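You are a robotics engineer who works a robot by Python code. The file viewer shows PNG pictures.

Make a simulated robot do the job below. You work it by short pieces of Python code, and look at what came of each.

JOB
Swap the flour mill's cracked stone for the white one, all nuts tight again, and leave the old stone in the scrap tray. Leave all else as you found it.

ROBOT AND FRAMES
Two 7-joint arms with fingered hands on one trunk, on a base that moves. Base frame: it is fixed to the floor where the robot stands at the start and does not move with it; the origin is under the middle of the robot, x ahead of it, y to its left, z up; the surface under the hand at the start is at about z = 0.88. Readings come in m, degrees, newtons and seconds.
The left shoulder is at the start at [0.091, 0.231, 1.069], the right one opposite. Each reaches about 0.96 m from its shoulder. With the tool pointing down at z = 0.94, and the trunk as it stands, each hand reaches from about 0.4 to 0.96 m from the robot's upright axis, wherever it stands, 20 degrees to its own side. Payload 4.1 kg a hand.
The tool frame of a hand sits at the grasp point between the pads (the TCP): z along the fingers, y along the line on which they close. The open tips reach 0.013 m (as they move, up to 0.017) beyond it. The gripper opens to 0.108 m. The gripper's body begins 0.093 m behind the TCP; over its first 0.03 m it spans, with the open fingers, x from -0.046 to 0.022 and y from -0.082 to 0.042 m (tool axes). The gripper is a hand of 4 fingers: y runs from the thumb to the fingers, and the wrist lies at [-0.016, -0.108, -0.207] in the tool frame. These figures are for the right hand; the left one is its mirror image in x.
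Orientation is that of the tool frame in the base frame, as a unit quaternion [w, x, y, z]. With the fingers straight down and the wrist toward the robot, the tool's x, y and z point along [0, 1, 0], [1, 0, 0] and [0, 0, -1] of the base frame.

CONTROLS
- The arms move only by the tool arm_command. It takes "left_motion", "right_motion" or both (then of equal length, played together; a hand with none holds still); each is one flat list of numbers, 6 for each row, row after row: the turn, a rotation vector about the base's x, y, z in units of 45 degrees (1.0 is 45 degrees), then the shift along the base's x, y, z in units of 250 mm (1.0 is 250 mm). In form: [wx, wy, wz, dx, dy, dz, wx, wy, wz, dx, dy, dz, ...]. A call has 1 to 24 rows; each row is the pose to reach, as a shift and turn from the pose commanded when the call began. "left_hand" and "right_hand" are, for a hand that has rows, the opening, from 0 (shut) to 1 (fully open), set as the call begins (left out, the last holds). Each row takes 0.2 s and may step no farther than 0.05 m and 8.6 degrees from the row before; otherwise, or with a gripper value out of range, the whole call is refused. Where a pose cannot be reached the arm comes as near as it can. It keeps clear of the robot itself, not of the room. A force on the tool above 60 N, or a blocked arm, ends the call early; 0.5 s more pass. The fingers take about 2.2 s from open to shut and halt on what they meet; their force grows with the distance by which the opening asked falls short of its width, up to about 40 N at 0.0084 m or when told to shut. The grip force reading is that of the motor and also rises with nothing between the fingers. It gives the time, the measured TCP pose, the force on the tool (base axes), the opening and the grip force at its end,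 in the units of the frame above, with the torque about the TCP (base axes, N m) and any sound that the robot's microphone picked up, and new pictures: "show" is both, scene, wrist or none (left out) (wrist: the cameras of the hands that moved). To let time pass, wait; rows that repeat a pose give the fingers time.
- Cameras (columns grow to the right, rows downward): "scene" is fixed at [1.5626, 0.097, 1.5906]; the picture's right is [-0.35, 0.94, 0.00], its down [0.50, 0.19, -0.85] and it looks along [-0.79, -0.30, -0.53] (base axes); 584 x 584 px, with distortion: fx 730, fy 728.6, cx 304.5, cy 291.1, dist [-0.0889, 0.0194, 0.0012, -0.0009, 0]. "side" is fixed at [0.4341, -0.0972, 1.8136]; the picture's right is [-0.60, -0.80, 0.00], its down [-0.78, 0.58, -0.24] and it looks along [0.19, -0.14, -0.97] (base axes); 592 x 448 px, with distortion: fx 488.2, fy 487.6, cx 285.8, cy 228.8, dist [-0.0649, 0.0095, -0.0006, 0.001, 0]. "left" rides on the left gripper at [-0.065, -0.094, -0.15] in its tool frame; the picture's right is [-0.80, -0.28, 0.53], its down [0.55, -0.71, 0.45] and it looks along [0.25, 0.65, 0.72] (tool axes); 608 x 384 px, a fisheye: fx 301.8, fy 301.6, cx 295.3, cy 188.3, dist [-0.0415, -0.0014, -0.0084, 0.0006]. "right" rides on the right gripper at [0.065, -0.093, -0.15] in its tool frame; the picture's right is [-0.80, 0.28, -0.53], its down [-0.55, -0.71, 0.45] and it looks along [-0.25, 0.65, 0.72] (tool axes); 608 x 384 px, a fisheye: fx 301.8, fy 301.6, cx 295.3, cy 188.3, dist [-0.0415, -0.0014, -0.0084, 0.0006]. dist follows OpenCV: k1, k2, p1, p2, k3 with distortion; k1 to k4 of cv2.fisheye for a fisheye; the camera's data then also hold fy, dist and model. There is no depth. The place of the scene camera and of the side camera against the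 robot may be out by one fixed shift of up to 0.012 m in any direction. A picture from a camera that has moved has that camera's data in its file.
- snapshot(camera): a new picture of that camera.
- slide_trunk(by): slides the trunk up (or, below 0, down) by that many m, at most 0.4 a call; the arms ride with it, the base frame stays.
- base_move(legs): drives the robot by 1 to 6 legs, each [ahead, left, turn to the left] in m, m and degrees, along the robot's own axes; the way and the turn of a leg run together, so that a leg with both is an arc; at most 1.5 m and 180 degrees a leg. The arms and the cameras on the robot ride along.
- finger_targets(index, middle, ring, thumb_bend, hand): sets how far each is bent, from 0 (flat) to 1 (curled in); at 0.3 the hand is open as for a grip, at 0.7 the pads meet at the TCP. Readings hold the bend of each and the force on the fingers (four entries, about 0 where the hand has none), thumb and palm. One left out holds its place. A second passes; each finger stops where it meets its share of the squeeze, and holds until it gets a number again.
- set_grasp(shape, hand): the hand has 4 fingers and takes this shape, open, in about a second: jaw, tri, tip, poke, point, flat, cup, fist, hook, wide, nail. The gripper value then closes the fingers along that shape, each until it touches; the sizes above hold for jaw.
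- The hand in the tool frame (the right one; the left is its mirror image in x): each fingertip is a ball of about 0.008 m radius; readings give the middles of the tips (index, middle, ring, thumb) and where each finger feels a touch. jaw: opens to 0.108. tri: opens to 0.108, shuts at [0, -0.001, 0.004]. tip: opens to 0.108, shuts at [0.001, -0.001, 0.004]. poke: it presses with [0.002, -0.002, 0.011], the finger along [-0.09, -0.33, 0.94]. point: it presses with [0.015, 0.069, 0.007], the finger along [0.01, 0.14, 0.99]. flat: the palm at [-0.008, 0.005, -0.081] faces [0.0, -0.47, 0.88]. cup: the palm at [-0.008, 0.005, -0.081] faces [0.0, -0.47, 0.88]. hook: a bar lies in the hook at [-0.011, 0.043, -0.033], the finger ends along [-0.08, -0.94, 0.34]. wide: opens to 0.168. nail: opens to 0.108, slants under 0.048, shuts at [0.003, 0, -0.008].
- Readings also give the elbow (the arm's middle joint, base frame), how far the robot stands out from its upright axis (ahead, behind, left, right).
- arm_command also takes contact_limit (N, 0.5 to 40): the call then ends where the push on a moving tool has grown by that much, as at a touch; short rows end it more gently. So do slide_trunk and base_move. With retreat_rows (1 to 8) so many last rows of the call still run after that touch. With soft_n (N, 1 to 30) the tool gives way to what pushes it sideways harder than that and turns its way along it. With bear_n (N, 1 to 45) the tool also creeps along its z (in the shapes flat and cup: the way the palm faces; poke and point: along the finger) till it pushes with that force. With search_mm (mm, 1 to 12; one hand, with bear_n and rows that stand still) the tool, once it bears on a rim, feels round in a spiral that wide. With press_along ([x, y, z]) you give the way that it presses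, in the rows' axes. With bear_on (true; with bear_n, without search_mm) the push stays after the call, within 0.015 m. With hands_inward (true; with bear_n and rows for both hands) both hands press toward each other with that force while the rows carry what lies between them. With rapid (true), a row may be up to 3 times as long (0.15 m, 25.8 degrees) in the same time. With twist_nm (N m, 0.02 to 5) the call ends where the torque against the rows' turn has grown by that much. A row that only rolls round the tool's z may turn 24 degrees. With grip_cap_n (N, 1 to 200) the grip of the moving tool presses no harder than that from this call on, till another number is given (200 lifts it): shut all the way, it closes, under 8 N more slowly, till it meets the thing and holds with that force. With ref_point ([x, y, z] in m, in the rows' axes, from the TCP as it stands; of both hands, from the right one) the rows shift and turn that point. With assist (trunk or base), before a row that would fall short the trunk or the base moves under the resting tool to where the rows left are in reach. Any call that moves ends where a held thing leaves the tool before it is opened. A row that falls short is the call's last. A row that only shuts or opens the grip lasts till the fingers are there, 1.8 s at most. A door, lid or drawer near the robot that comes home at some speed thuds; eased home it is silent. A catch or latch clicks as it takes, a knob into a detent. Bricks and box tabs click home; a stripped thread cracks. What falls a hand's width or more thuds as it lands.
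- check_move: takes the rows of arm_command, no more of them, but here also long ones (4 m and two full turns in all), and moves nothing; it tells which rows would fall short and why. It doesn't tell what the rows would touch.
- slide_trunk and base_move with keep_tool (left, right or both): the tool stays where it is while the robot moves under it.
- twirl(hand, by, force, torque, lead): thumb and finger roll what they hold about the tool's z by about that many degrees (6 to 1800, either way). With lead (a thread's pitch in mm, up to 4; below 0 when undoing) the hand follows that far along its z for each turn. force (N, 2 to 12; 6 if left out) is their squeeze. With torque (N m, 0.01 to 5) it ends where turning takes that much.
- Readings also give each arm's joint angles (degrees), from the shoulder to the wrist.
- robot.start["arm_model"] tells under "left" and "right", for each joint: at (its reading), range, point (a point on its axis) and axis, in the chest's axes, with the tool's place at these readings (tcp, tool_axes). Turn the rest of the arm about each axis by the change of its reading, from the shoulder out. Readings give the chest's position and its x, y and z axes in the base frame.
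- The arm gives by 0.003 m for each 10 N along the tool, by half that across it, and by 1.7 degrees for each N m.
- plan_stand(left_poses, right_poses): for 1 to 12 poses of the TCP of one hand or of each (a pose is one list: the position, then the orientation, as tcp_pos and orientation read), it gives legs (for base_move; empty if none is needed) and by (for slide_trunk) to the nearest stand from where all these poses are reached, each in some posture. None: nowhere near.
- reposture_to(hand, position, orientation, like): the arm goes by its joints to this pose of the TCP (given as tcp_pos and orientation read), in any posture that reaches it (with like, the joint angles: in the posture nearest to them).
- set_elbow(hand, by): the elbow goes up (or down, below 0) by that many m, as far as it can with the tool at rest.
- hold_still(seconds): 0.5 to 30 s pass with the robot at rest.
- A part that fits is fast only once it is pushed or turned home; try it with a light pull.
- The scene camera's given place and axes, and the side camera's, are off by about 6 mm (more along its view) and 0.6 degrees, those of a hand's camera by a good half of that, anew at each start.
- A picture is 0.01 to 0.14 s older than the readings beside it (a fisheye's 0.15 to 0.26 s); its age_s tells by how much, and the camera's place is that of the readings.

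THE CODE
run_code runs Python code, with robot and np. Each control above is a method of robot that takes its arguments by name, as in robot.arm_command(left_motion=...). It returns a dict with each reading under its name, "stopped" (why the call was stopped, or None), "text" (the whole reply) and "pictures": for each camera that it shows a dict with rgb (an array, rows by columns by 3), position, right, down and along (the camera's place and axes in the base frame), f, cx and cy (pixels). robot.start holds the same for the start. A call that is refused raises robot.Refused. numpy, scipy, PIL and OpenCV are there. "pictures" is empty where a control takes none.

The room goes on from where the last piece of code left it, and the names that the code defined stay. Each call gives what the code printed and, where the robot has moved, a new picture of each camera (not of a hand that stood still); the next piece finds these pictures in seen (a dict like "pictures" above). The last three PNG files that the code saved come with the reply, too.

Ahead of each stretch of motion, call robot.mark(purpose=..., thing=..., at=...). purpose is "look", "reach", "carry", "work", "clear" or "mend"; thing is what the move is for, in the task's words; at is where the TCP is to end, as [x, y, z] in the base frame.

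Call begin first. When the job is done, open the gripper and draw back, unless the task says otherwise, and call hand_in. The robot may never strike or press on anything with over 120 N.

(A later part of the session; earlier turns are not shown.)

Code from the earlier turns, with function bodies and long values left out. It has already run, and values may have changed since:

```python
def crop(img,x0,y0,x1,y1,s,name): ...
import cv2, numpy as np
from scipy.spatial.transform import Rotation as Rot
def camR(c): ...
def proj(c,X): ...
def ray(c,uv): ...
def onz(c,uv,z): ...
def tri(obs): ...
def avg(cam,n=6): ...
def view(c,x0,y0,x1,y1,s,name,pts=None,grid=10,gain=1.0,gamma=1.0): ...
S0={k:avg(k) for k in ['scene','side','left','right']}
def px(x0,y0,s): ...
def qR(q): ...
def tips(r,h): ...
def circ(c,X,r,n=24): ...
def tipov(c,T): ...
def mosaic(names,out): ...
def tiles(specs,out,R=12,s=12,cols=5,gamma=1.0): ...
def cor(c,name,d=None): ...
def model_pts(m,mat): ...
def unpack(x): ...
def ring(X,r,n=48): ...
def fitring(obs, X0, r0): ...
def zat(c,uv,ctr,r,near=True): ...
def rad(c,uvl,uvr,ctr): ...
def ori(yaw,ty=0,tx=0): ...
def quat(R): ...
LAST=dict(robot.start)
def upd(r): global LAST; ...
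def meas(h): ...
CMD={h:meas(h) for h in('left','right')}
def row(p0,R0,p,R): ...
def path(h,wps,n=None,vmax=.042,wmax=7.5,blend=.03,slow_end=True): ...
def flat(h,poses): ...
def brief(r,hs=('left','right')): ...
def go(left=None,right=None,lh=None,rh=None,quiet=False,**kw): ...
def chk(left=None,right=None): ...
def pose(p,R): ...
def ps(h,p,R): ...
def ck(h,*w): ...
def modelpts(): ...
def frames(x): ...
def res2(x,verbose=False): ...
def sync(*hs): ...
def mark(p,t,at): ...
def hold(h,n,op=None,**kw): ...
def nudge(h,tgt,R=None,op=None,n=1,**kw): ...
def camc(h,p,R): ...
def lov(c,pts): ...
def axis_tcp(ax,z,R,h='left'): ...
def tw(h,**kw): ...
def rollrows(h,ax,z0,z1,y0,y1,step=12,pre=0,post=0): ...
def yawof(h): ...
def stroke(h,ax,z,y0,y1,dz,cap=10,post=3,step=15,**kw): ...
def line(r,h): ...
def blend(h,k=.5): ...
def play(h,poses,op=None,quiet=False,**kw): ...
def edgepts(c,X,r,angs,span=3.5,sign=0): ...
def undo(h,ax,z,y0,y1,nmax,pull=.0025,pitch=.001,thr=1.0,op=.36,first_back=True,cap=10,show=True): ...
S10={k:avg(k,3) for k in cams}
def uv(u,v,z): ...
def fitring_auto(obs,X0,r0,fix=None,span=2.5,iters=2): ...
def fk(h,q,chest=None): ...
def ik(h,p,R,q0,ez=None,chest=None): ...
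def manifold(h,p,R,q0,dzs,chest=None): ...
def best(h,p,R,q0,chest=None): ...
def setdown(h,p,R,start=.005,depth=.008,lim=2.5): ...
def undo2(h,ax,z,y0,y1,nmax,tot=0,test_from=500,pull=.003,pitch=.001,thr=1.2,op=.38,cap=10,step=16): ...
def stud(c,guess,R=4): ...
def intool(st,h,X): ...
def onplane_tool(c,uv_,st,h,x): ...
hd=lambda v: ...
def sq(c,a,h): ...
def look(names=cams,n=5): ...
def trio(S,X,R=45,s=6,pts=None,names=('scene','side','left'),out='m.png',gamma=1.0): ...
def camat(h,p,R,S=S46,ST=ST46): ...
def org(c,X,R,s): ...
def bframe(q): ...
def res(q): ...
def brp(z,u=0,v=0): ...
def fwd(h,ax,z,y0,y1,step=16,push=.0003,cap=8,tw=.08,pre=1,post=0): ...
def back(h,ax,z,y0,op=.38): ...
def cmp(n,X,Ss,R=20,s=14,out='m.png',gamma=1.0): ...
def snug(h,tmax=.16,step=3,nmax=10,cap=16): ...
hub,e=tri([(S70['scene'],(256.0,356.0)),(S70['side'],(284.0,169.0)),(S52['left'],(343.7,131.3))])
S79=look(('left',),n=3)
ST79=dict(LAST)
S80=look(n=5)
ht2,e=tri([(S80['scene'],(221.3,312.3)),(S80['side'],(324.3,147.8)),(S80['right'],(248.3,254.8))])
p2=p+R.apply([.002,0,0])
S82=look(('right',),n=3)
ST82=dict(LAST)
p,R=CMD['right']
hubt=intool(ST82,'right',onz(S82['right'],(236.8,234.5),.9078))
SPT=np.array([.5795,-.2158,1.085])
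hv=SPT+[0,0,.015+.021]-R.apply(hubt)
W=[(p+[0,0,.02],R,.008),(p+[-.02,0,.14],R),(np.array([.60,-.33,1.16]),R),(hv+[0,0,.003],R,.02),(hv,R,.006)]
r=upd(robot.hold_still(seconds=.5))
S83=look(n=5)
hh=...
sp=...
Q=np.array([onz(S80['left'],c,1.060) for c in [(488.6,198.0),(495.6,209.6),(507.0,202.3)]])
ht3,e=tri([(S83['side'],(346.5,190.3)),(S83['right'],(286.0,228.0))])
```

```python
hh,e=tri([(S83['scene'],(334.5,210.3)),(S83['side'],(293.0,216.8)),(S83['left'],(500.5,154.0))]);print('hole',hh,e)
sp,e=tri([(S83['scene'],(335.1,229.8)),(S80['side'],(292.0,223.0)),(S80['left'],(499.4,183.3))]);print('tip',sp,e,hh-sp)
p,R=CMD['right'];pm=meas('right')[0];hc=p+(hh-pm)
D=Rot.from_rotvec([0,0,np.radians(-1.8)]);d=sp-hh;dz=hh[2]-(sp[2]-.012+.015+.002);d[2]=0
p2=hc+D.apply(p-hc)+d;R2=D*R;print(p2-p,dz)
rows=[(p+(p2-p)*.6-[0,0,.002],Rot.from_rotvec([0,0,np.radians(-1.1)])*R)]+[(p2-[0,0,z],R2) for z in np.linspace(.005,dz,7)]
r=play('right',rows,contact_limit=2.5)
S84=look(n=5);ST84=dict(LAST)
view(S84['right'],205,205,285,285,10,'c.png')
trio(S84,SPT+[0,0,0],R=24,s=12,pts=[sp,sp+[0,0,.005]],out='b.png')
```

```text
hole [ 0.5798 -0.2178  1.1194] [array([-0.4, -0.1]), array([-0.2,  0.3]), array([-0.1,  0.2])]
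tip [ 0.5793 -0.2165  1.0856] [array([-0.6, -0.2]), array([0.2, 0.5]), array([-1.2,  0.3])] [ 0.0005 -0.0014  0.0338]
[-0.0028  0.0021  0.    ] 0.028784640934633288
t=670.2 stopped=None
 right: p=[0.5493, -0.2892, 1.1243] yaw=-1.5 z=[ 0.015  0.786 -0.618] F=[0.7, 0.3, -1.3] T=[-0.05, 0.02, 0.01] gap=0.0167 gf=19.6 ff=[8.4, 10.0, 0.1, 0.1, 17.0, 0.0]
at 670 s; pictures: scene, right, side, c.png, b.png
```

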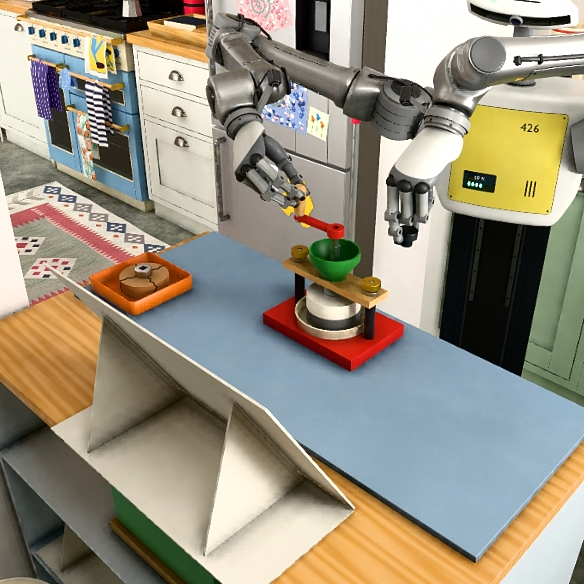

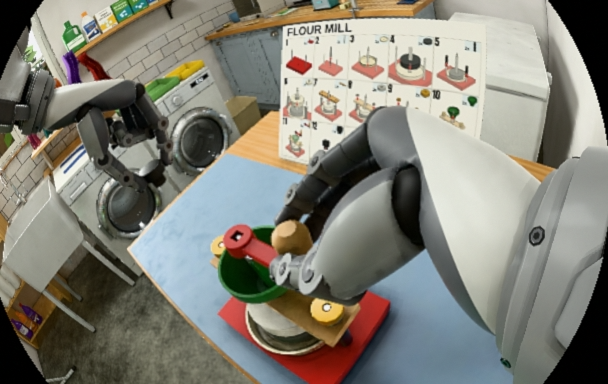

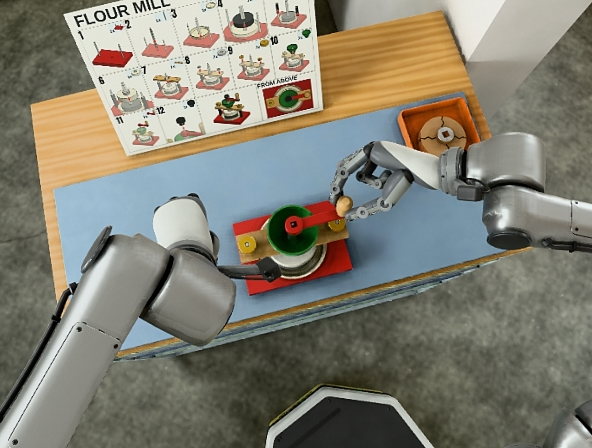

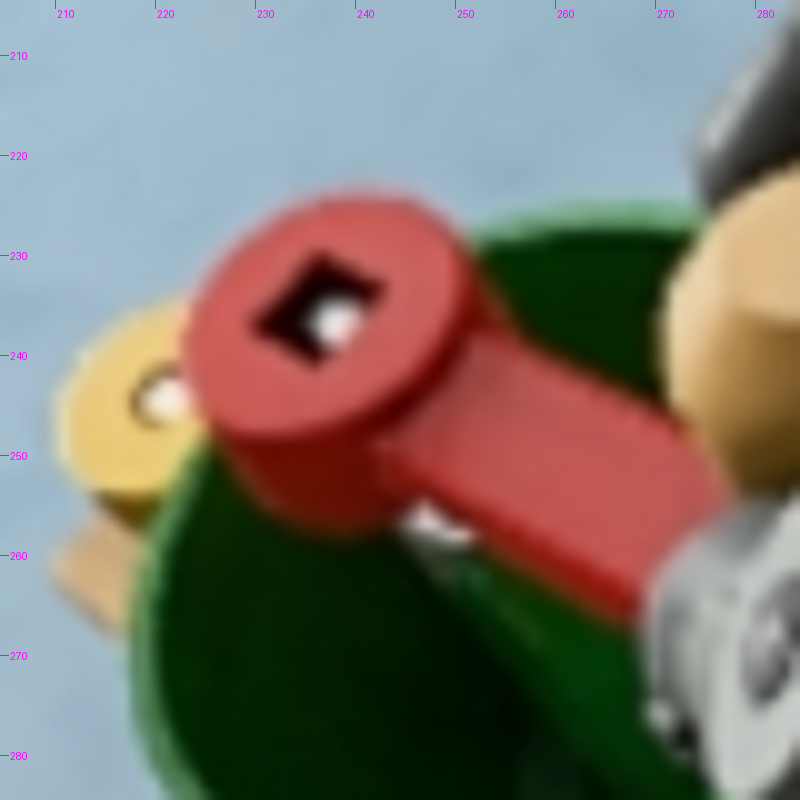

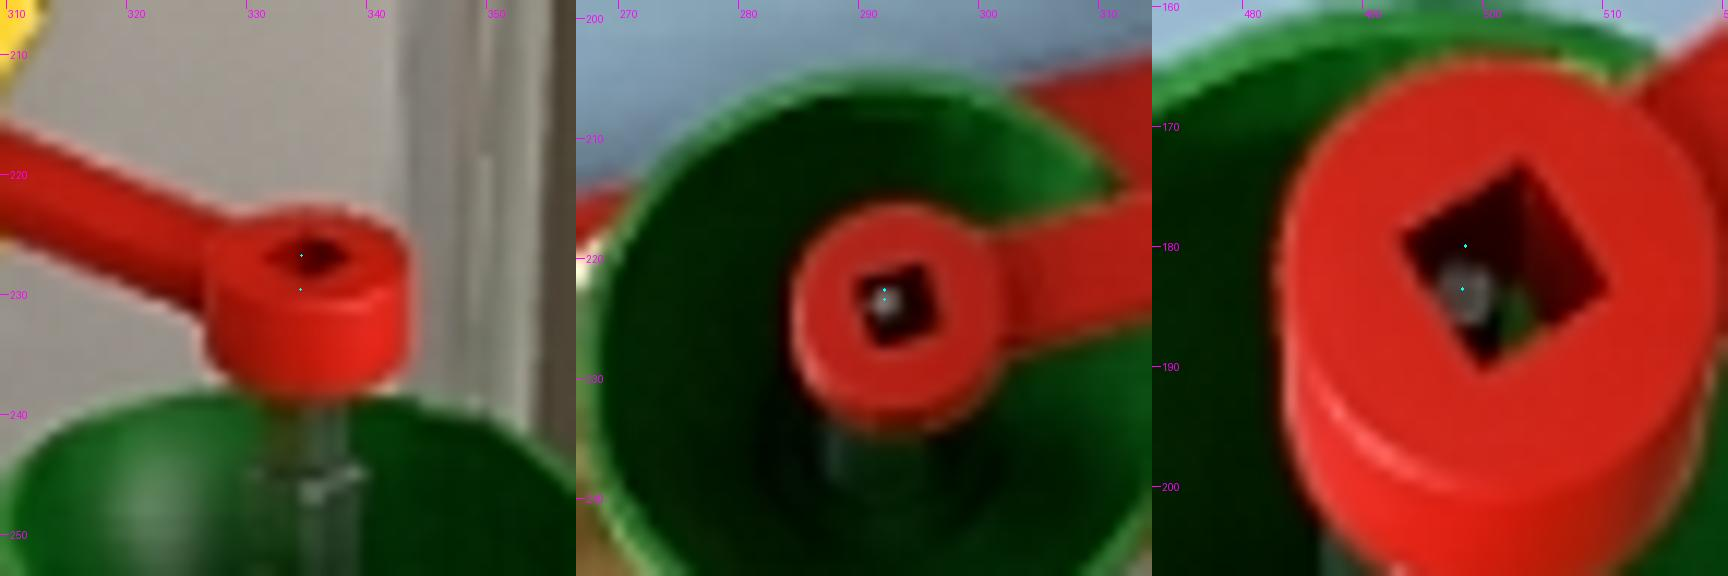

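```python
hh,e=tri([(S84['scene'],(335.2,226.7)),(S84['side'],(293.3,223.8)),(S84['left'],(501.8,181.7))]);print('hole',hh,e)
print('tip now',onz(S84['side'],(292.3,223.7),1.0856),onz(S84['left'],(498.6,184.0),1.0856),onz(S84['right'],(238.0,236.8),1.0856))
for z in (1.089,1.090,1.091):print(z,onz(S84['side'],(293.3,223.8),z),onz(S84['left'],(501.8,181.7),z),onz(S84['right'],(236.4,235.2),z))
print('tip before',onz(S80['side'],(292.0,223.0),1.0856),onz(S80['left'],(499.4,183.3),1.0856))
Q=np.array([onz(S84['left'],c,hh[2]) for c in [(493.0,179.2),(503.3,172.7),(510.7,183.6),(500.0,190.8)]]);print([round(hd(Q[i]-Q[i-1]),1) for i in range(4)])
```

```text
hole [ 0.5769 -0.2168  1.0898] [array([-0.3, -0.1]), array([0. , 0.1]), array([-0.4,  0.5])]
tip now [ 0.5789 -0.2164  1.0856] [ 0.579  -0.2163  1.0856] [ 0.5789 -0.2149  1.0856]
1.089 [ 0.5771 -0.217   1.089 ] [ 0.5771 -0.2176  1.089 ] [ 0.5781 -0.2153  1.089 ]
1.09 [ 0.5769 -0.2168  1.09  ] [ 0.5768 -0.2171  1.09  ] [ 0.5774 -0.2161  1.09  ]
1.091 [ 0.5767 -0.2167  1.091 ] [ 0.5766 -0.2166  1.091 ] [ 0.5767 -0.217   1.091 ]
tip before [ 0.58   -0.2167  1.0856] [ 0.5787 -0.2172  1.0856]
[np.float64(-23.0), np.float64(-111.5), np.float64(159.1), np.float64(69.6)]
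at 670 s; pictures: none, as the robot has not moved
```

```python
p,R=CMD['right'];p2=p+[.0024,.0003,0]
rows=[(p2,R)]*3+[(p2-[0,0,z],R) for z in np.arange(.0015,.0201,.0015)]
r=play('right',rows,contact_limit=2.5)
r=upd(robot.hold_still(seconds=.5));print(r['right_mean force'],r['right_torque'])
S85=look(n=5);ST85=dict(LAST)
view(S85['right'],205,205,285,285,10,'c.png')
trio(S85,SPT+[0,0,-.005],R=24,s=12,pts=[sp,sp+[0,0,-.0115]],out='b.png')
```

```text
t=673.9 stopped=None
 right: p=[0.5528, -0.2895, 1.1054] yaw=-1.5 z=[ 0.015  0.786 -0.618] F=[-0.5, 0.5, -1.6] T=[-0.01, 0.01, 0.02] gap=0.0167 gf=20.1 ff=[8.1, 10.8, 0.0, 0.0, 17.5, 0.1]
[0.26, 0.17, -1.55] [-0.03, -0.01, 0.04]
at 674 s; pictures: scene, right, side, c.png, b.png
```

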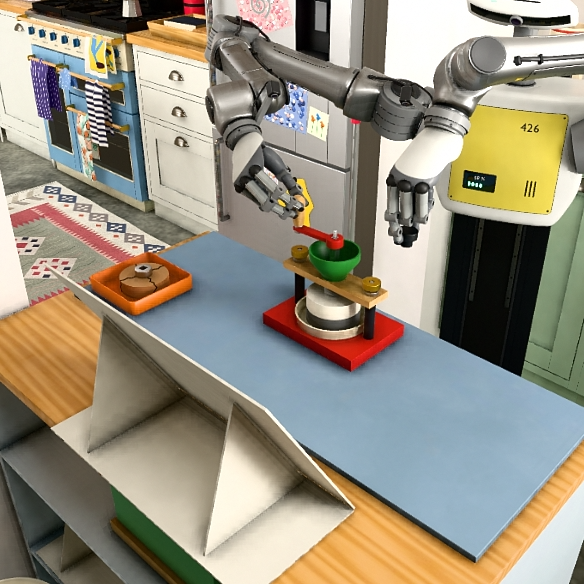

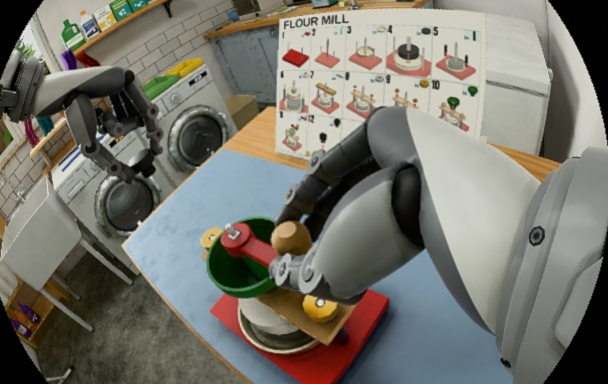

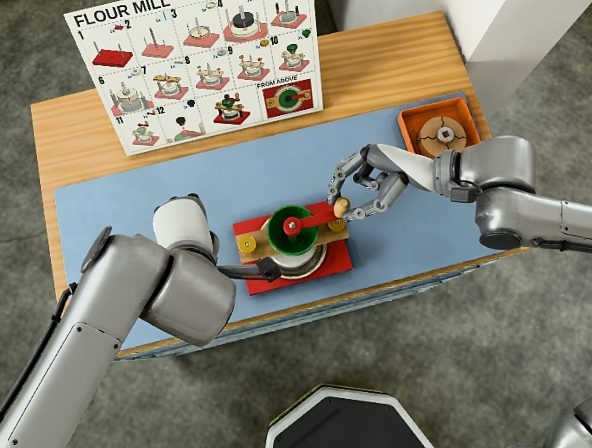

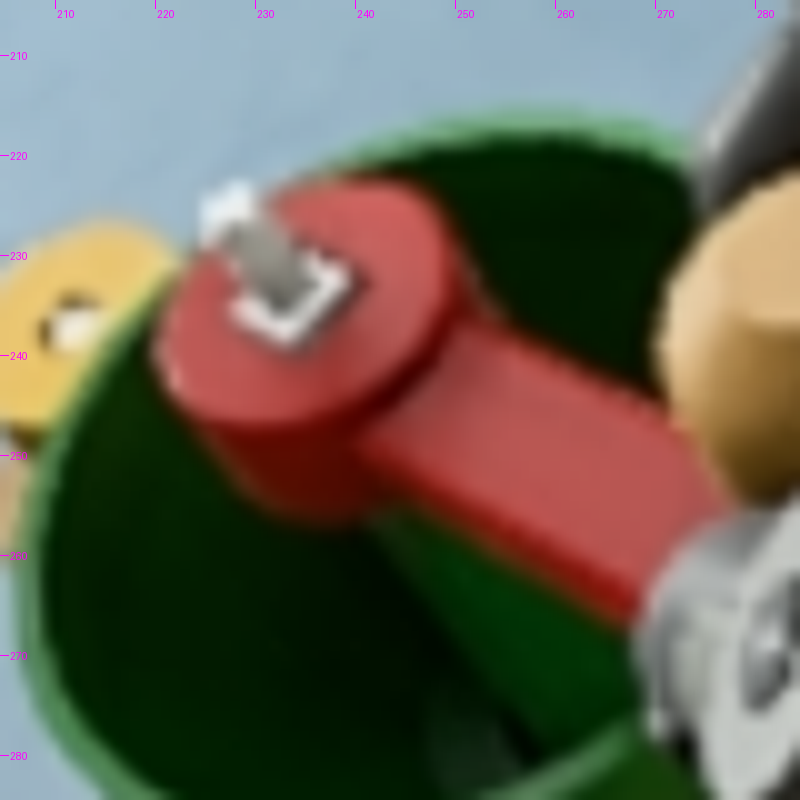

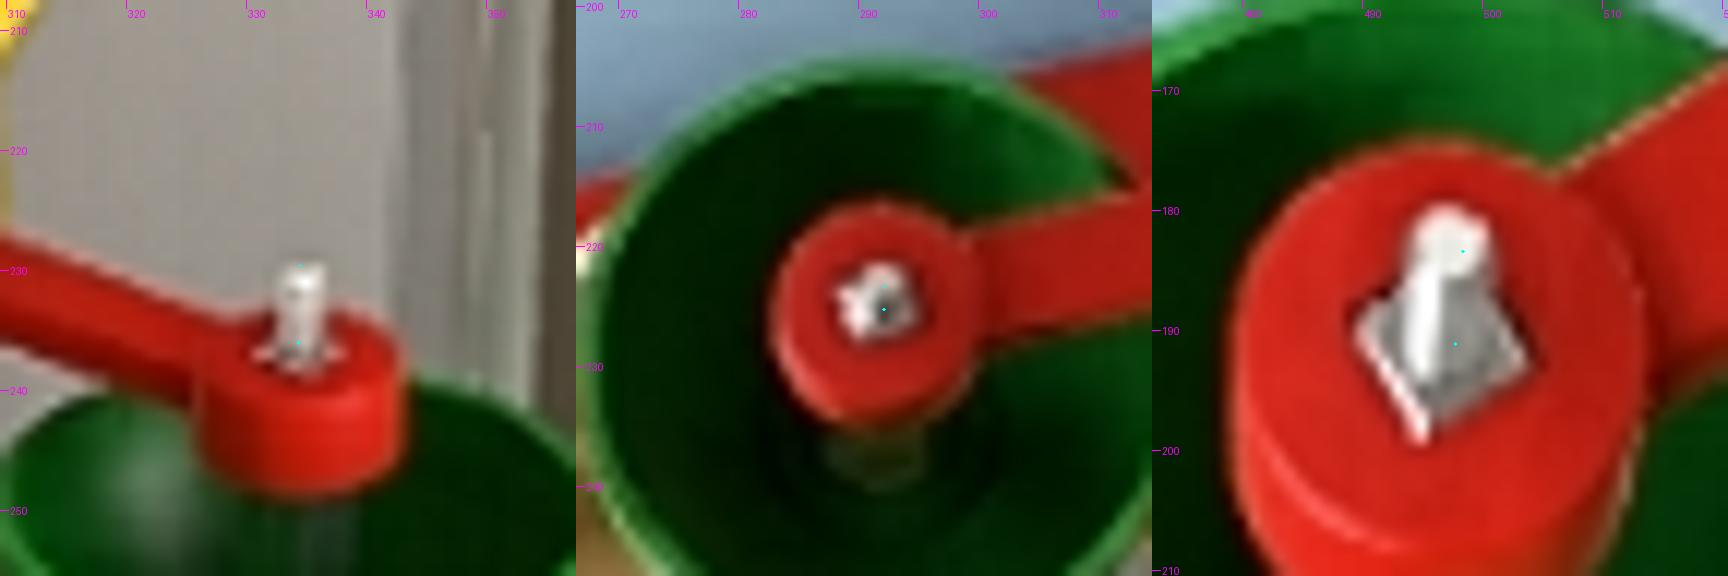

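```python
sp,e=tri([(S85['scene'],(334.6,229.8)),(S85['side'],(292.0,222.8)),(S85['left'],(497.2,182.2))]);print('tip',sp,e)
f=fitring_auto([(S85['left'],np.arange(-70,80,8)),(S85['side'],np.arange(-50,130,8)),(S85['scene'],np.arange(110,190,8))],[.5795,-.2163,1.073],.013);print('hub top',f)
u=proj(S85['side'],ht3-[0,0,.048])[0];print(u)
view(S85['side'],u[0]-15,u[1]-15,u[0]+15,u[1]+15,20,'/tmp/a.jpg',pts=[u]);view(S85['right'],265,210,315,260,12,'/tmp/b.jpg');mosaic(['/tmp/a.jpg','/tmp/b.jpg'],'a.png')
view(S85['scene'],280,190,350,260,10,'/tmp/a.jpg');view(S0['scene'],280,190,350,260,10,'/tmp/b.jpg');mosaic(['/tmp/a.jpg','/tmp/b.jpg'],'b.png')
view(S85['left'],470,60,608,220,6,'c.png')
```

```text
tip [ 0.5803 -0.2165  1.0858] [array([-0.3, -0. ]), array([-0.2,  0.1]), array([0.1, 0.3])]
hub top (array([ 0.5794, -0.2166,  1.0711,  0.0153]), np.float64(0.2), 52)
[342.9301 200.7436]
at 674 s; pictures: a.png, b.png, c.png
```

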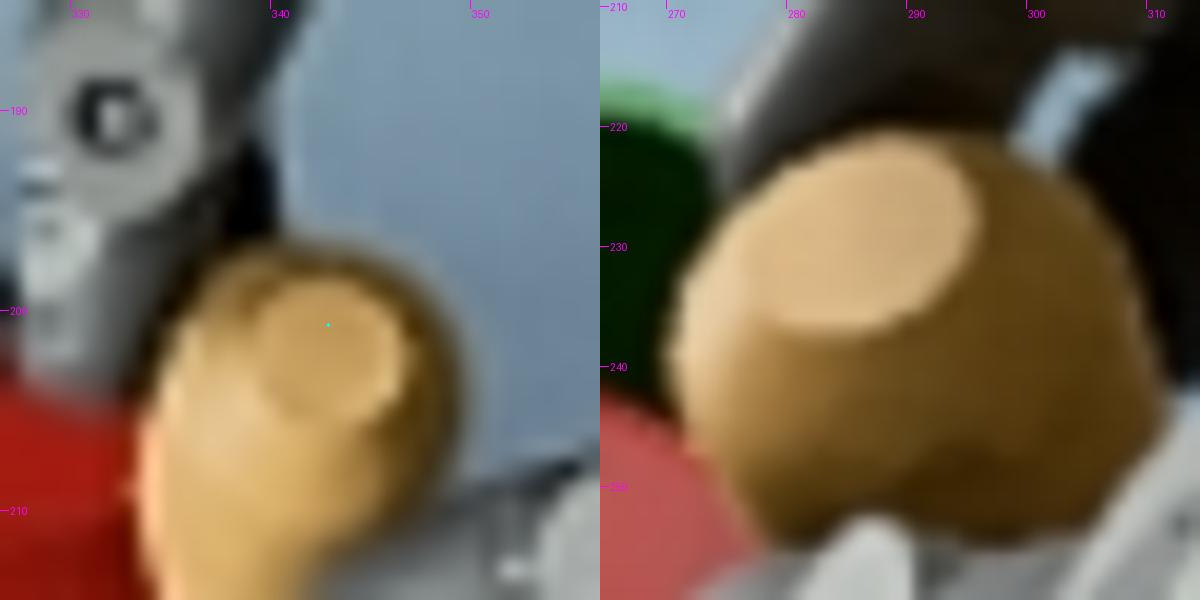

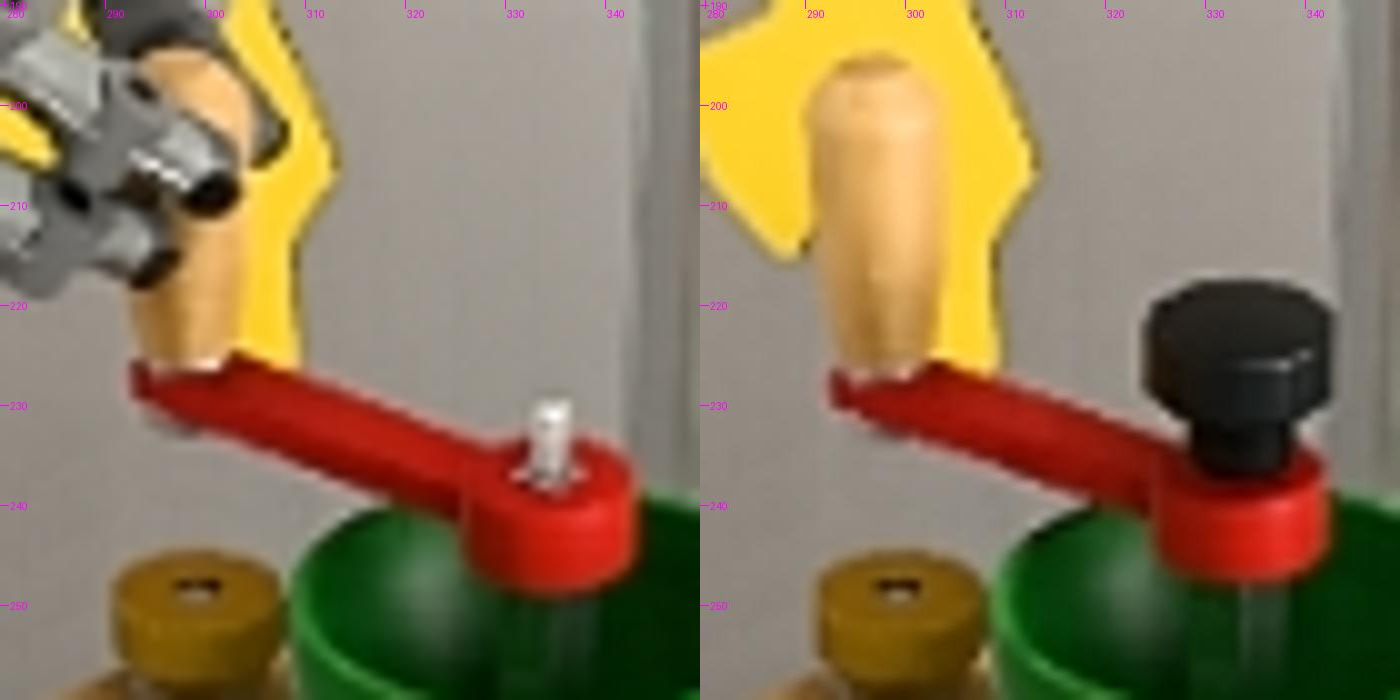

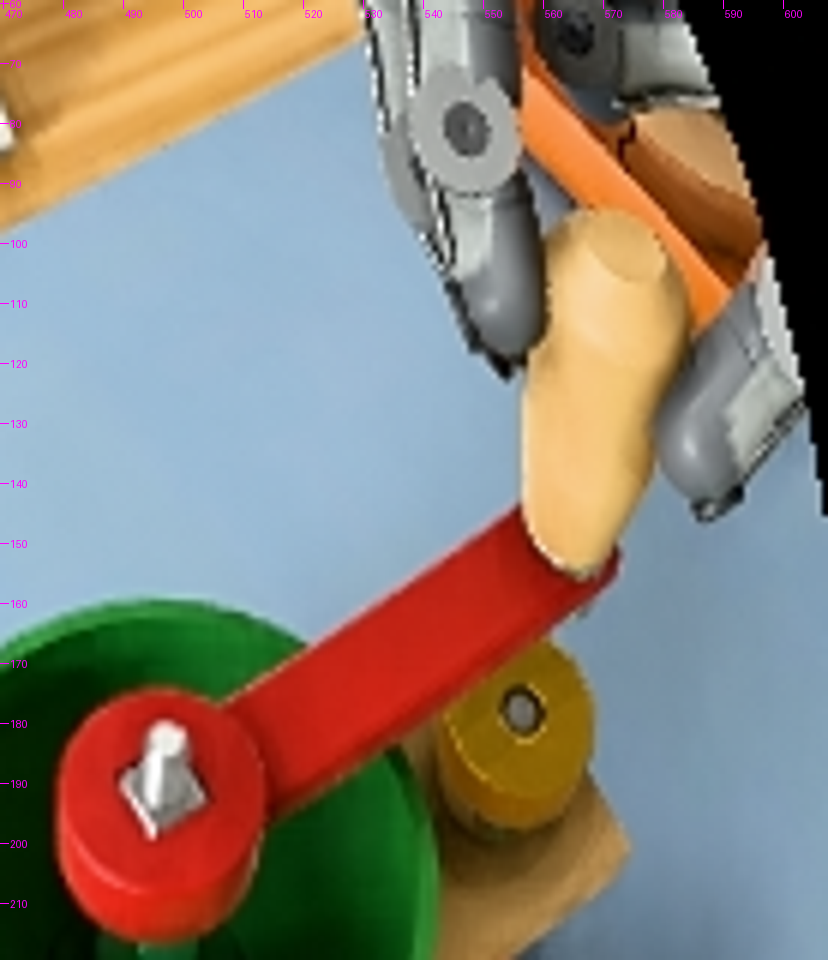

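```python
YK=44;RKK=ori(YK)
kt=intool(ST79,'left',onz(S79['left'],(290.6,250.5),.916));print(kt)
hv=np.r_[sp[:2],1.131]-RKK.apply(kt);print(hv)
W=[(uv(.06,0,1.135),ori(18)),(hv,RKK,.012)]
print(ck('left',*[w[:2] for w in W],(hv-[0,0,.032],RKK),(hv-[0,0,.032],ori(0)),(hv-[0,0,.032],ori(-60))))
mark('carry','knob',hv-[0,0,.028])
go(left=W,vmax=.025)
S86=look(n=5);ST86=dict(LAST)
view(S86['left'],260,210,360,310,8,'a.png',pts=proj(S86['left'],[sp]),gamma=.7)
trio(S86,sp+[0,0,.018],R=34,s=10,names=('scene','right'),out='b.png',pts=[sp,sp+[0,0,.02],sp+[0,0,.045]],gamma=.7)
```

```text
[ 0.0033 -0.0011 -0.0023]
[ 0.5834 -0.2181  1.1287]
every row is in reach
t=677.7 stopped=None
 left: p=[0.5836, -0.2191, 1.1293] yaw=44.2 z=[ 0.005  0.002 -1.   ] F=[0.0, 0.9, -0.4] T=[-0.02, -0.03, 0.0] gap=0.0282 gf=4.3 ff=[5.6, 0.0, 0.1, 0.0, 5.5, 0.0]
at 678 s; pictures: scene, left, side, a.png, b.png
```

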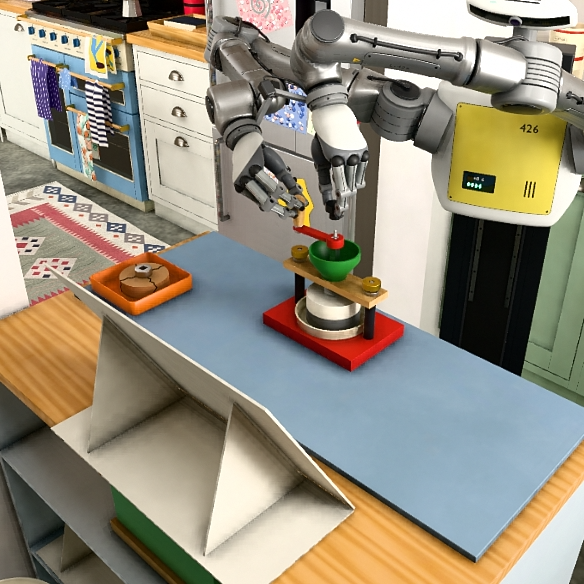

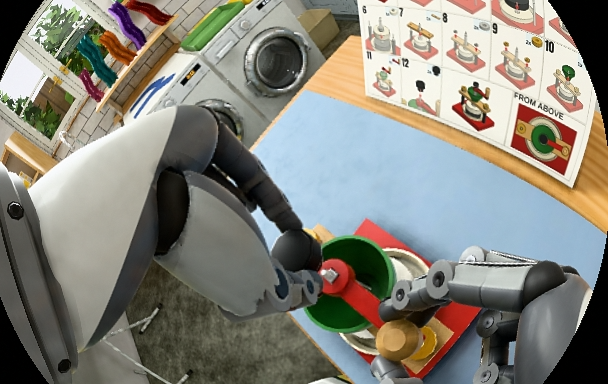

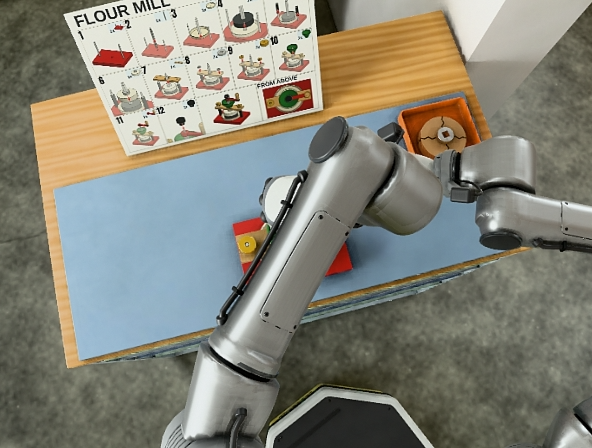

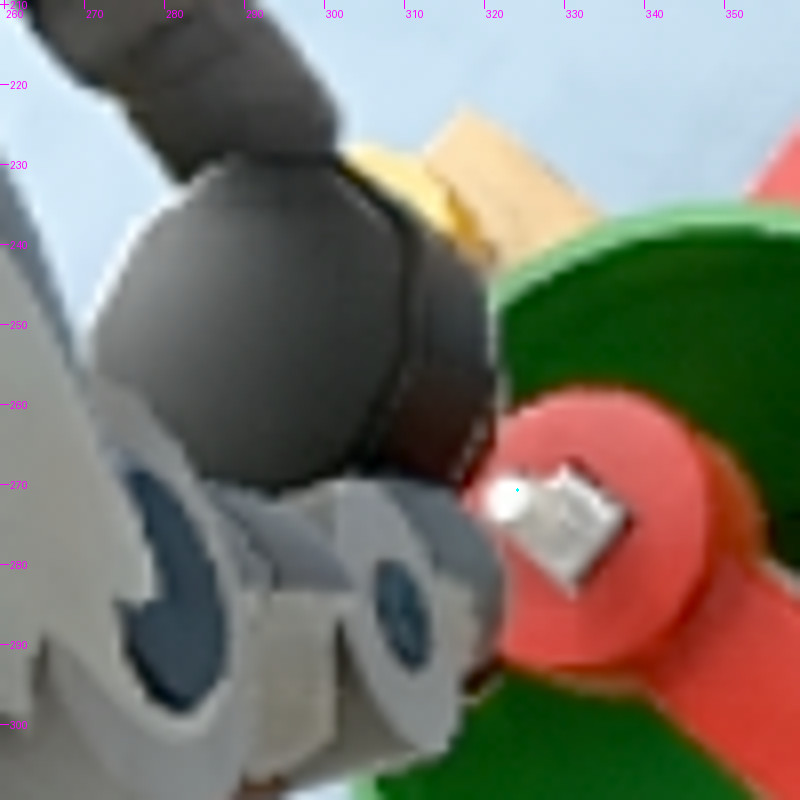

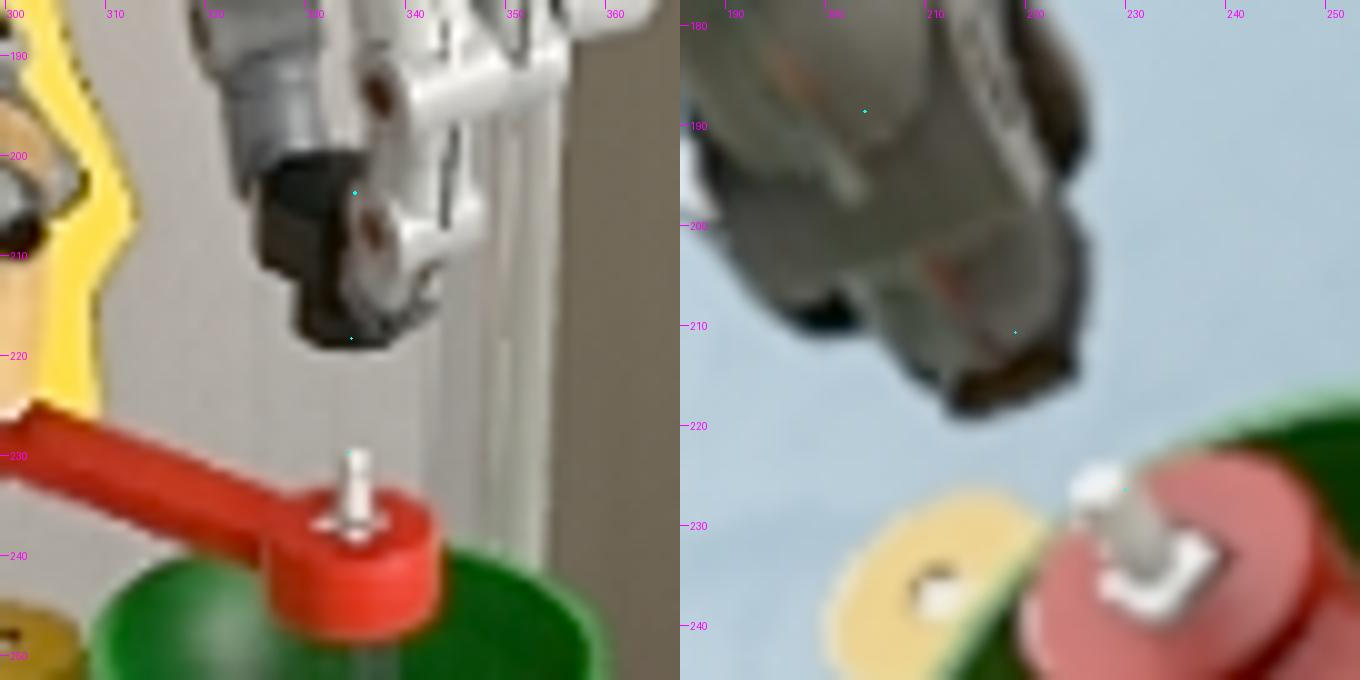

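```python
kf=fitring_auto([(S86['left'],np.r_[np.arange(-70,10,8),np.arange(90,190,8)])],onz(S86['left'],(290.6,251),1.1305),.0145,fix={2:1.1305});print(kf)
uk=proj(S86['left'],kf[0][:3])[0];print(uk)
kc,e=tri([(S86['scene'],(334.9,203.4)),(S86['left'],uk)]);print('knob top',kc,e,intool(ST86,'left',kc))
s2,e=tri([(S86['scene'],(335.0,229.8)),(S86['left'],(323.2,271.7))]);print('stub',s2,e,kc-s2)
P=np.vstack([ring(kc,.0145,20),ring(kc-[0,0,.0127],.0145,20),ring(kc-[0,0,.025],.008,12)])
view(S86['left'],260,210,360,310,8,'a.png',pts=proj(S86['left'],P),gamma=.7)
view(S86['scene'],315,190,355,240,18,'b.png',pts=proj(S86['scene'],P),gamma=.6)
view(S10['left'],260,210,360,310,8,'c.png',gamma=.7)
```

```text
(array([ 0.5815, -0.2158,  1.1305,  0.0149]), np.float64(0.73), 23)
[289.9786 250.8161]
knob top [ 0.5812 -0.2165  1.1317] [array([-0.1,  0.1]), array([-0.3,  0. ])] [ 0.0035  0.0001 -0.0024]
stub [ 0.5795 -0.2157  1.0854] [array([-0. ,  0.1]), array([-0.1,  0. ])] [ 0.0017 -0.0009  0.0463]
at 678 s; pictures: a.png, b.png, c.png
```

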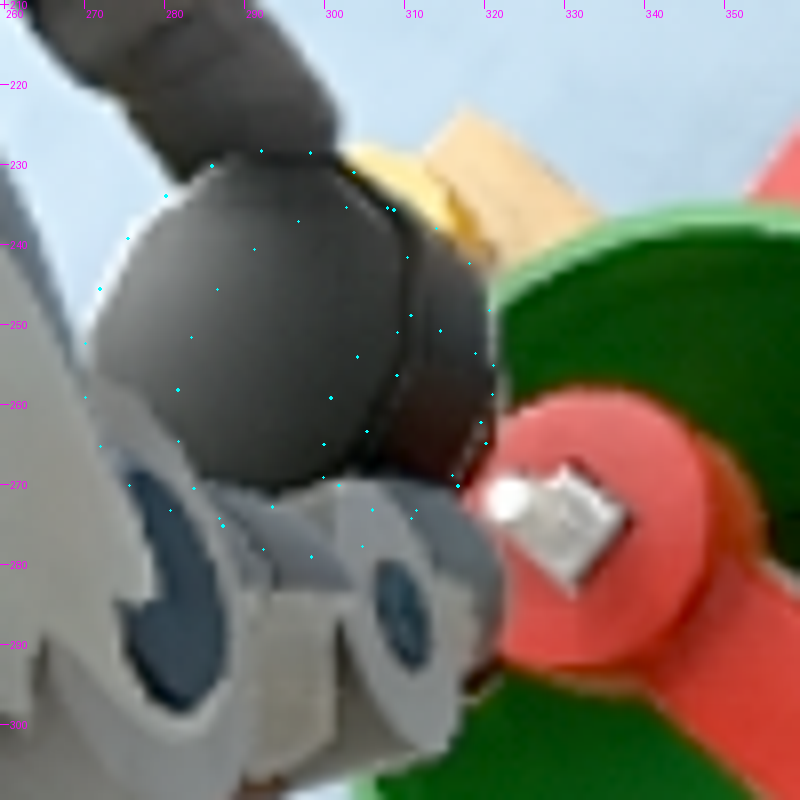

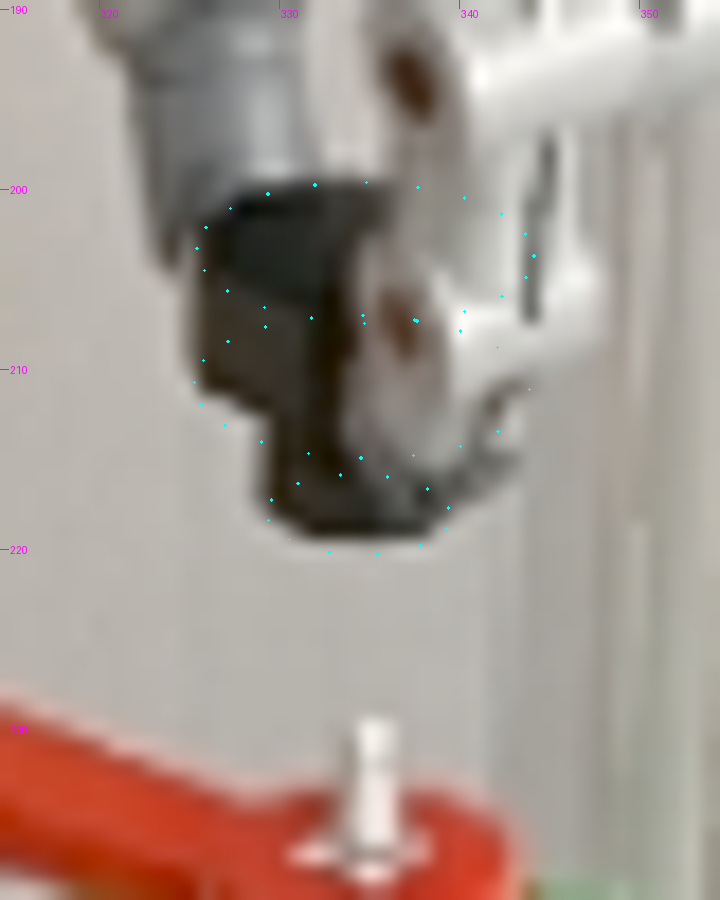

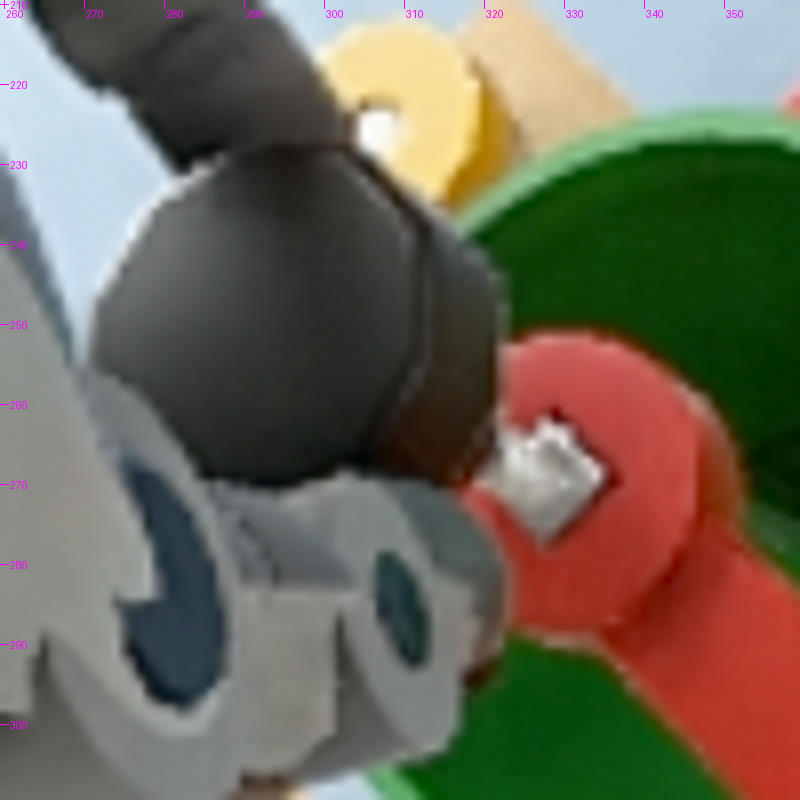

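```python
p,R=CMD['left'];d=np.array([-.0016,.0011,0])
rows=[(p+d*k+[0,0,-z],R) for k,z in((.4,.002),(.8,.007),(1,.012),(1,.0165),(1,.019),(1,.020),(1,.020))]
r=play('left',rows,op=0.0,grip_cap_n=10)
S87=look(n=6);ST87=dict(LAST)
kc2=meas('left')[0]+meas('left')[1].apply(intool(ST86,'left',kc));print(kc2)
X=np.r_[s2[:2],kc[2]-.02];P=np.vstack([ring(X,.0145,20),ring(X-[0,0,.0127],.0145,20),ring(X-[0,0,.025],.008,12)])
view(S87['left'],260,210,360,310,8,'a.png',gamma=.7)
view(S87['scene'],315,200,355,250,18,'b.png',pts=proj(S87['scene'],P),gamma=.6)
view(S87['right'],195,190,255,250,14,'c.png',gamma=.6)
```

```text
t=679.8 stopped=None
 left: p=[0.5818, -0.2177, 1.1087] yaw=43.9 z=[-0.004 -0.    -1.   ] F=[-0.2, -0.1, -1.0] T=[0.02, -0.03, -0.01] gap=0.0285 gf=4.1 ff=[3.4, 0.0, 0.0, 0.0, 3.3, 0.0]
[ 0.5795 -0.2151  1.1111]
at 680 s; pictures: scene, left, side, a.png, b.png, c.png
```

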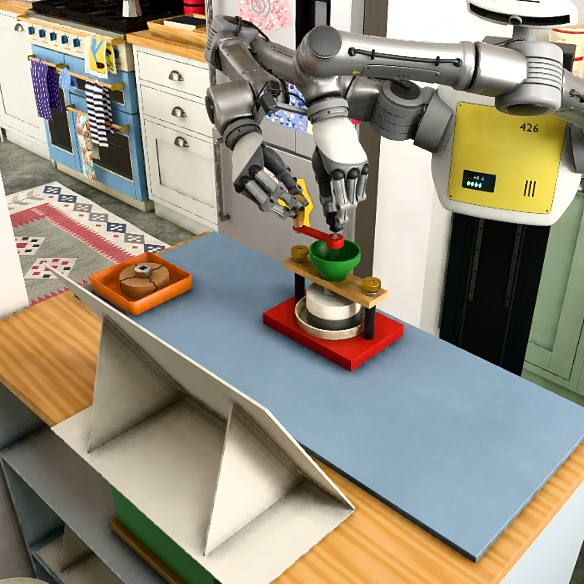

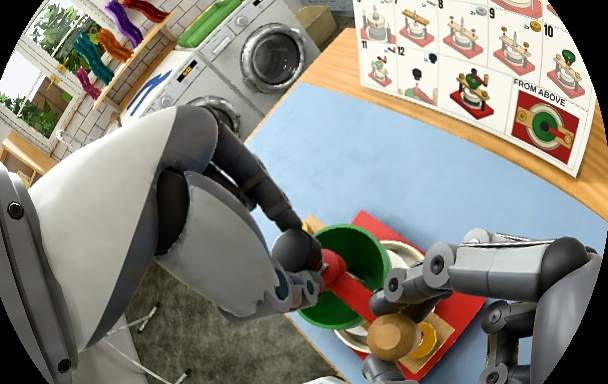

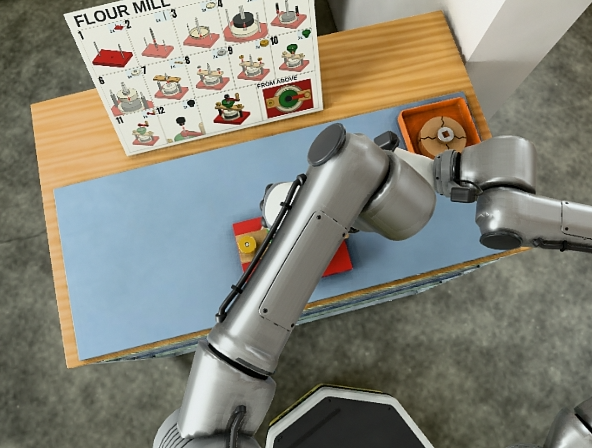

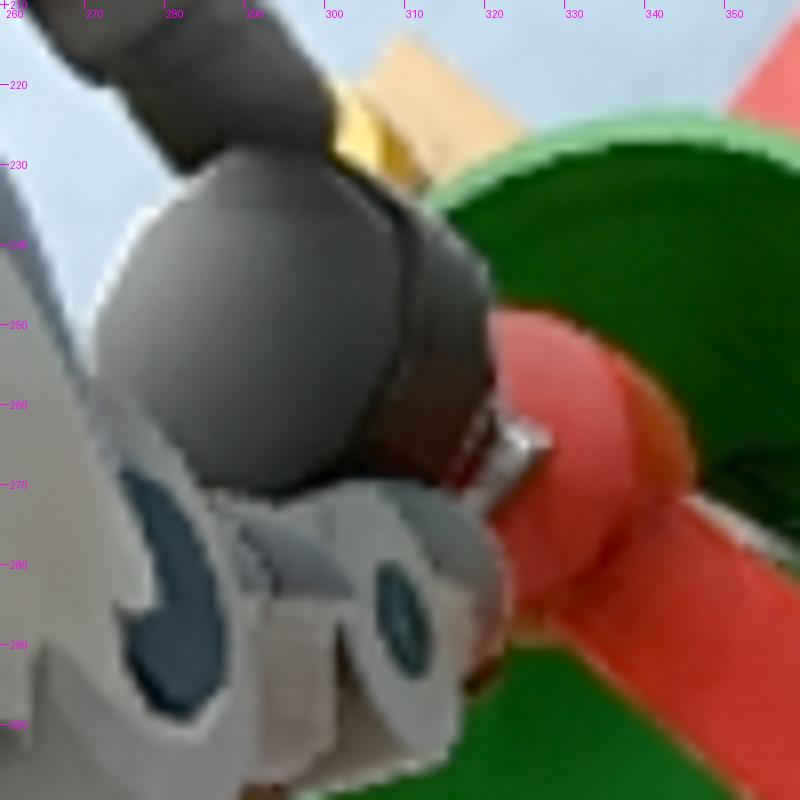

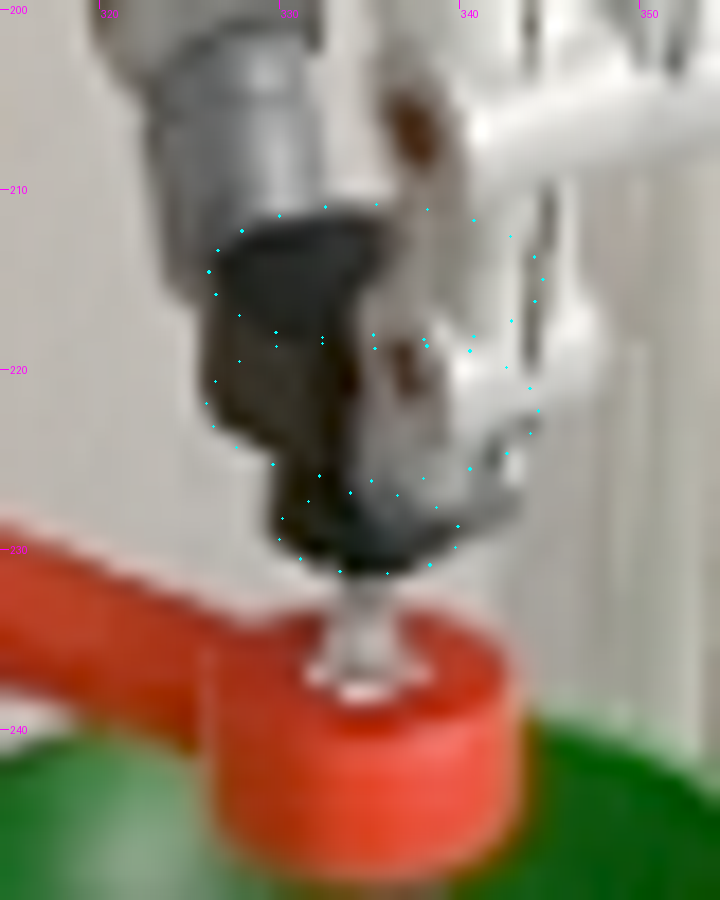

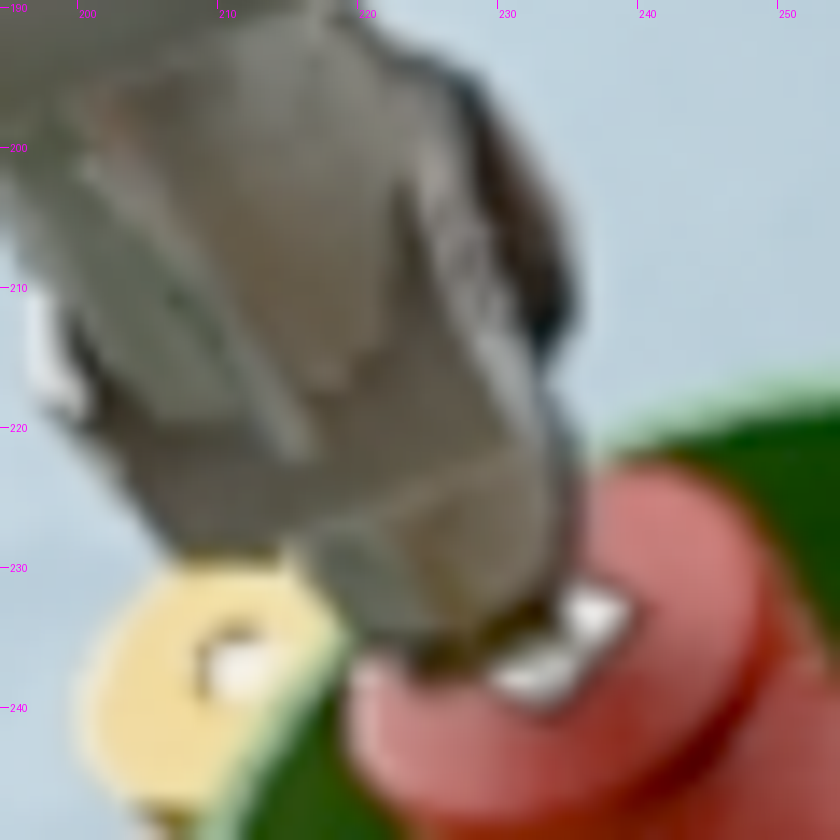

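```python
for S in (S86,S87):
    a=fitring_auto([(S['left'],np.arange(-30,60,6))],[.5795,-.2163,1.0725],.0138,fix={2:1.0725,3:.0138},iters=3)
    b=fitring_auto([(S['left'],np.r_[np.arange(-60,50,6),np.arange(-170,-130,6)])],[.579,-.2163,1.0503],.0417,fix={2:1.0503,3:.0417},iters=3)
    print(a,b,onz(S['left'],uk,kc[2] if S is S86 else kc[2]-.0205))
view(S87['left'],280,210,400,340,7,'a.png',gamma=.7,pts=proj(S87['left'],np.vstack([ring(a[0][:3],.0138,24),ring(b[0][:3],.0417)])))
print(onz(S86['left'],(338.0,274.0),1.074),onz(S87['left'],(328.6,265.0),1.074))
```

```text
(array([ 0.5796, -0.216 ,  1.0725,  0.0138]), np.float64(0.14), 15) (array([ 0.5779, -0.2189,  1.0503,  0.0417]), np.float64(0.54), 26) [ 0.5813 -0.2167  1.1317]
(array([ 0.5814, -0.2158,  1.0725,  0.0138]), np.float64(0.17), 15) (array([ 0.5778, -0.2151,  1.0503,  0.0417]), np.float64(0.59), 26) [ 0.5816 -0.2149  1.1112]
[ 0.582  -0.2217  1.074 ] [ 0.5841 -0.2218  1.074 ]
at 680 s; pictures: a.png
```

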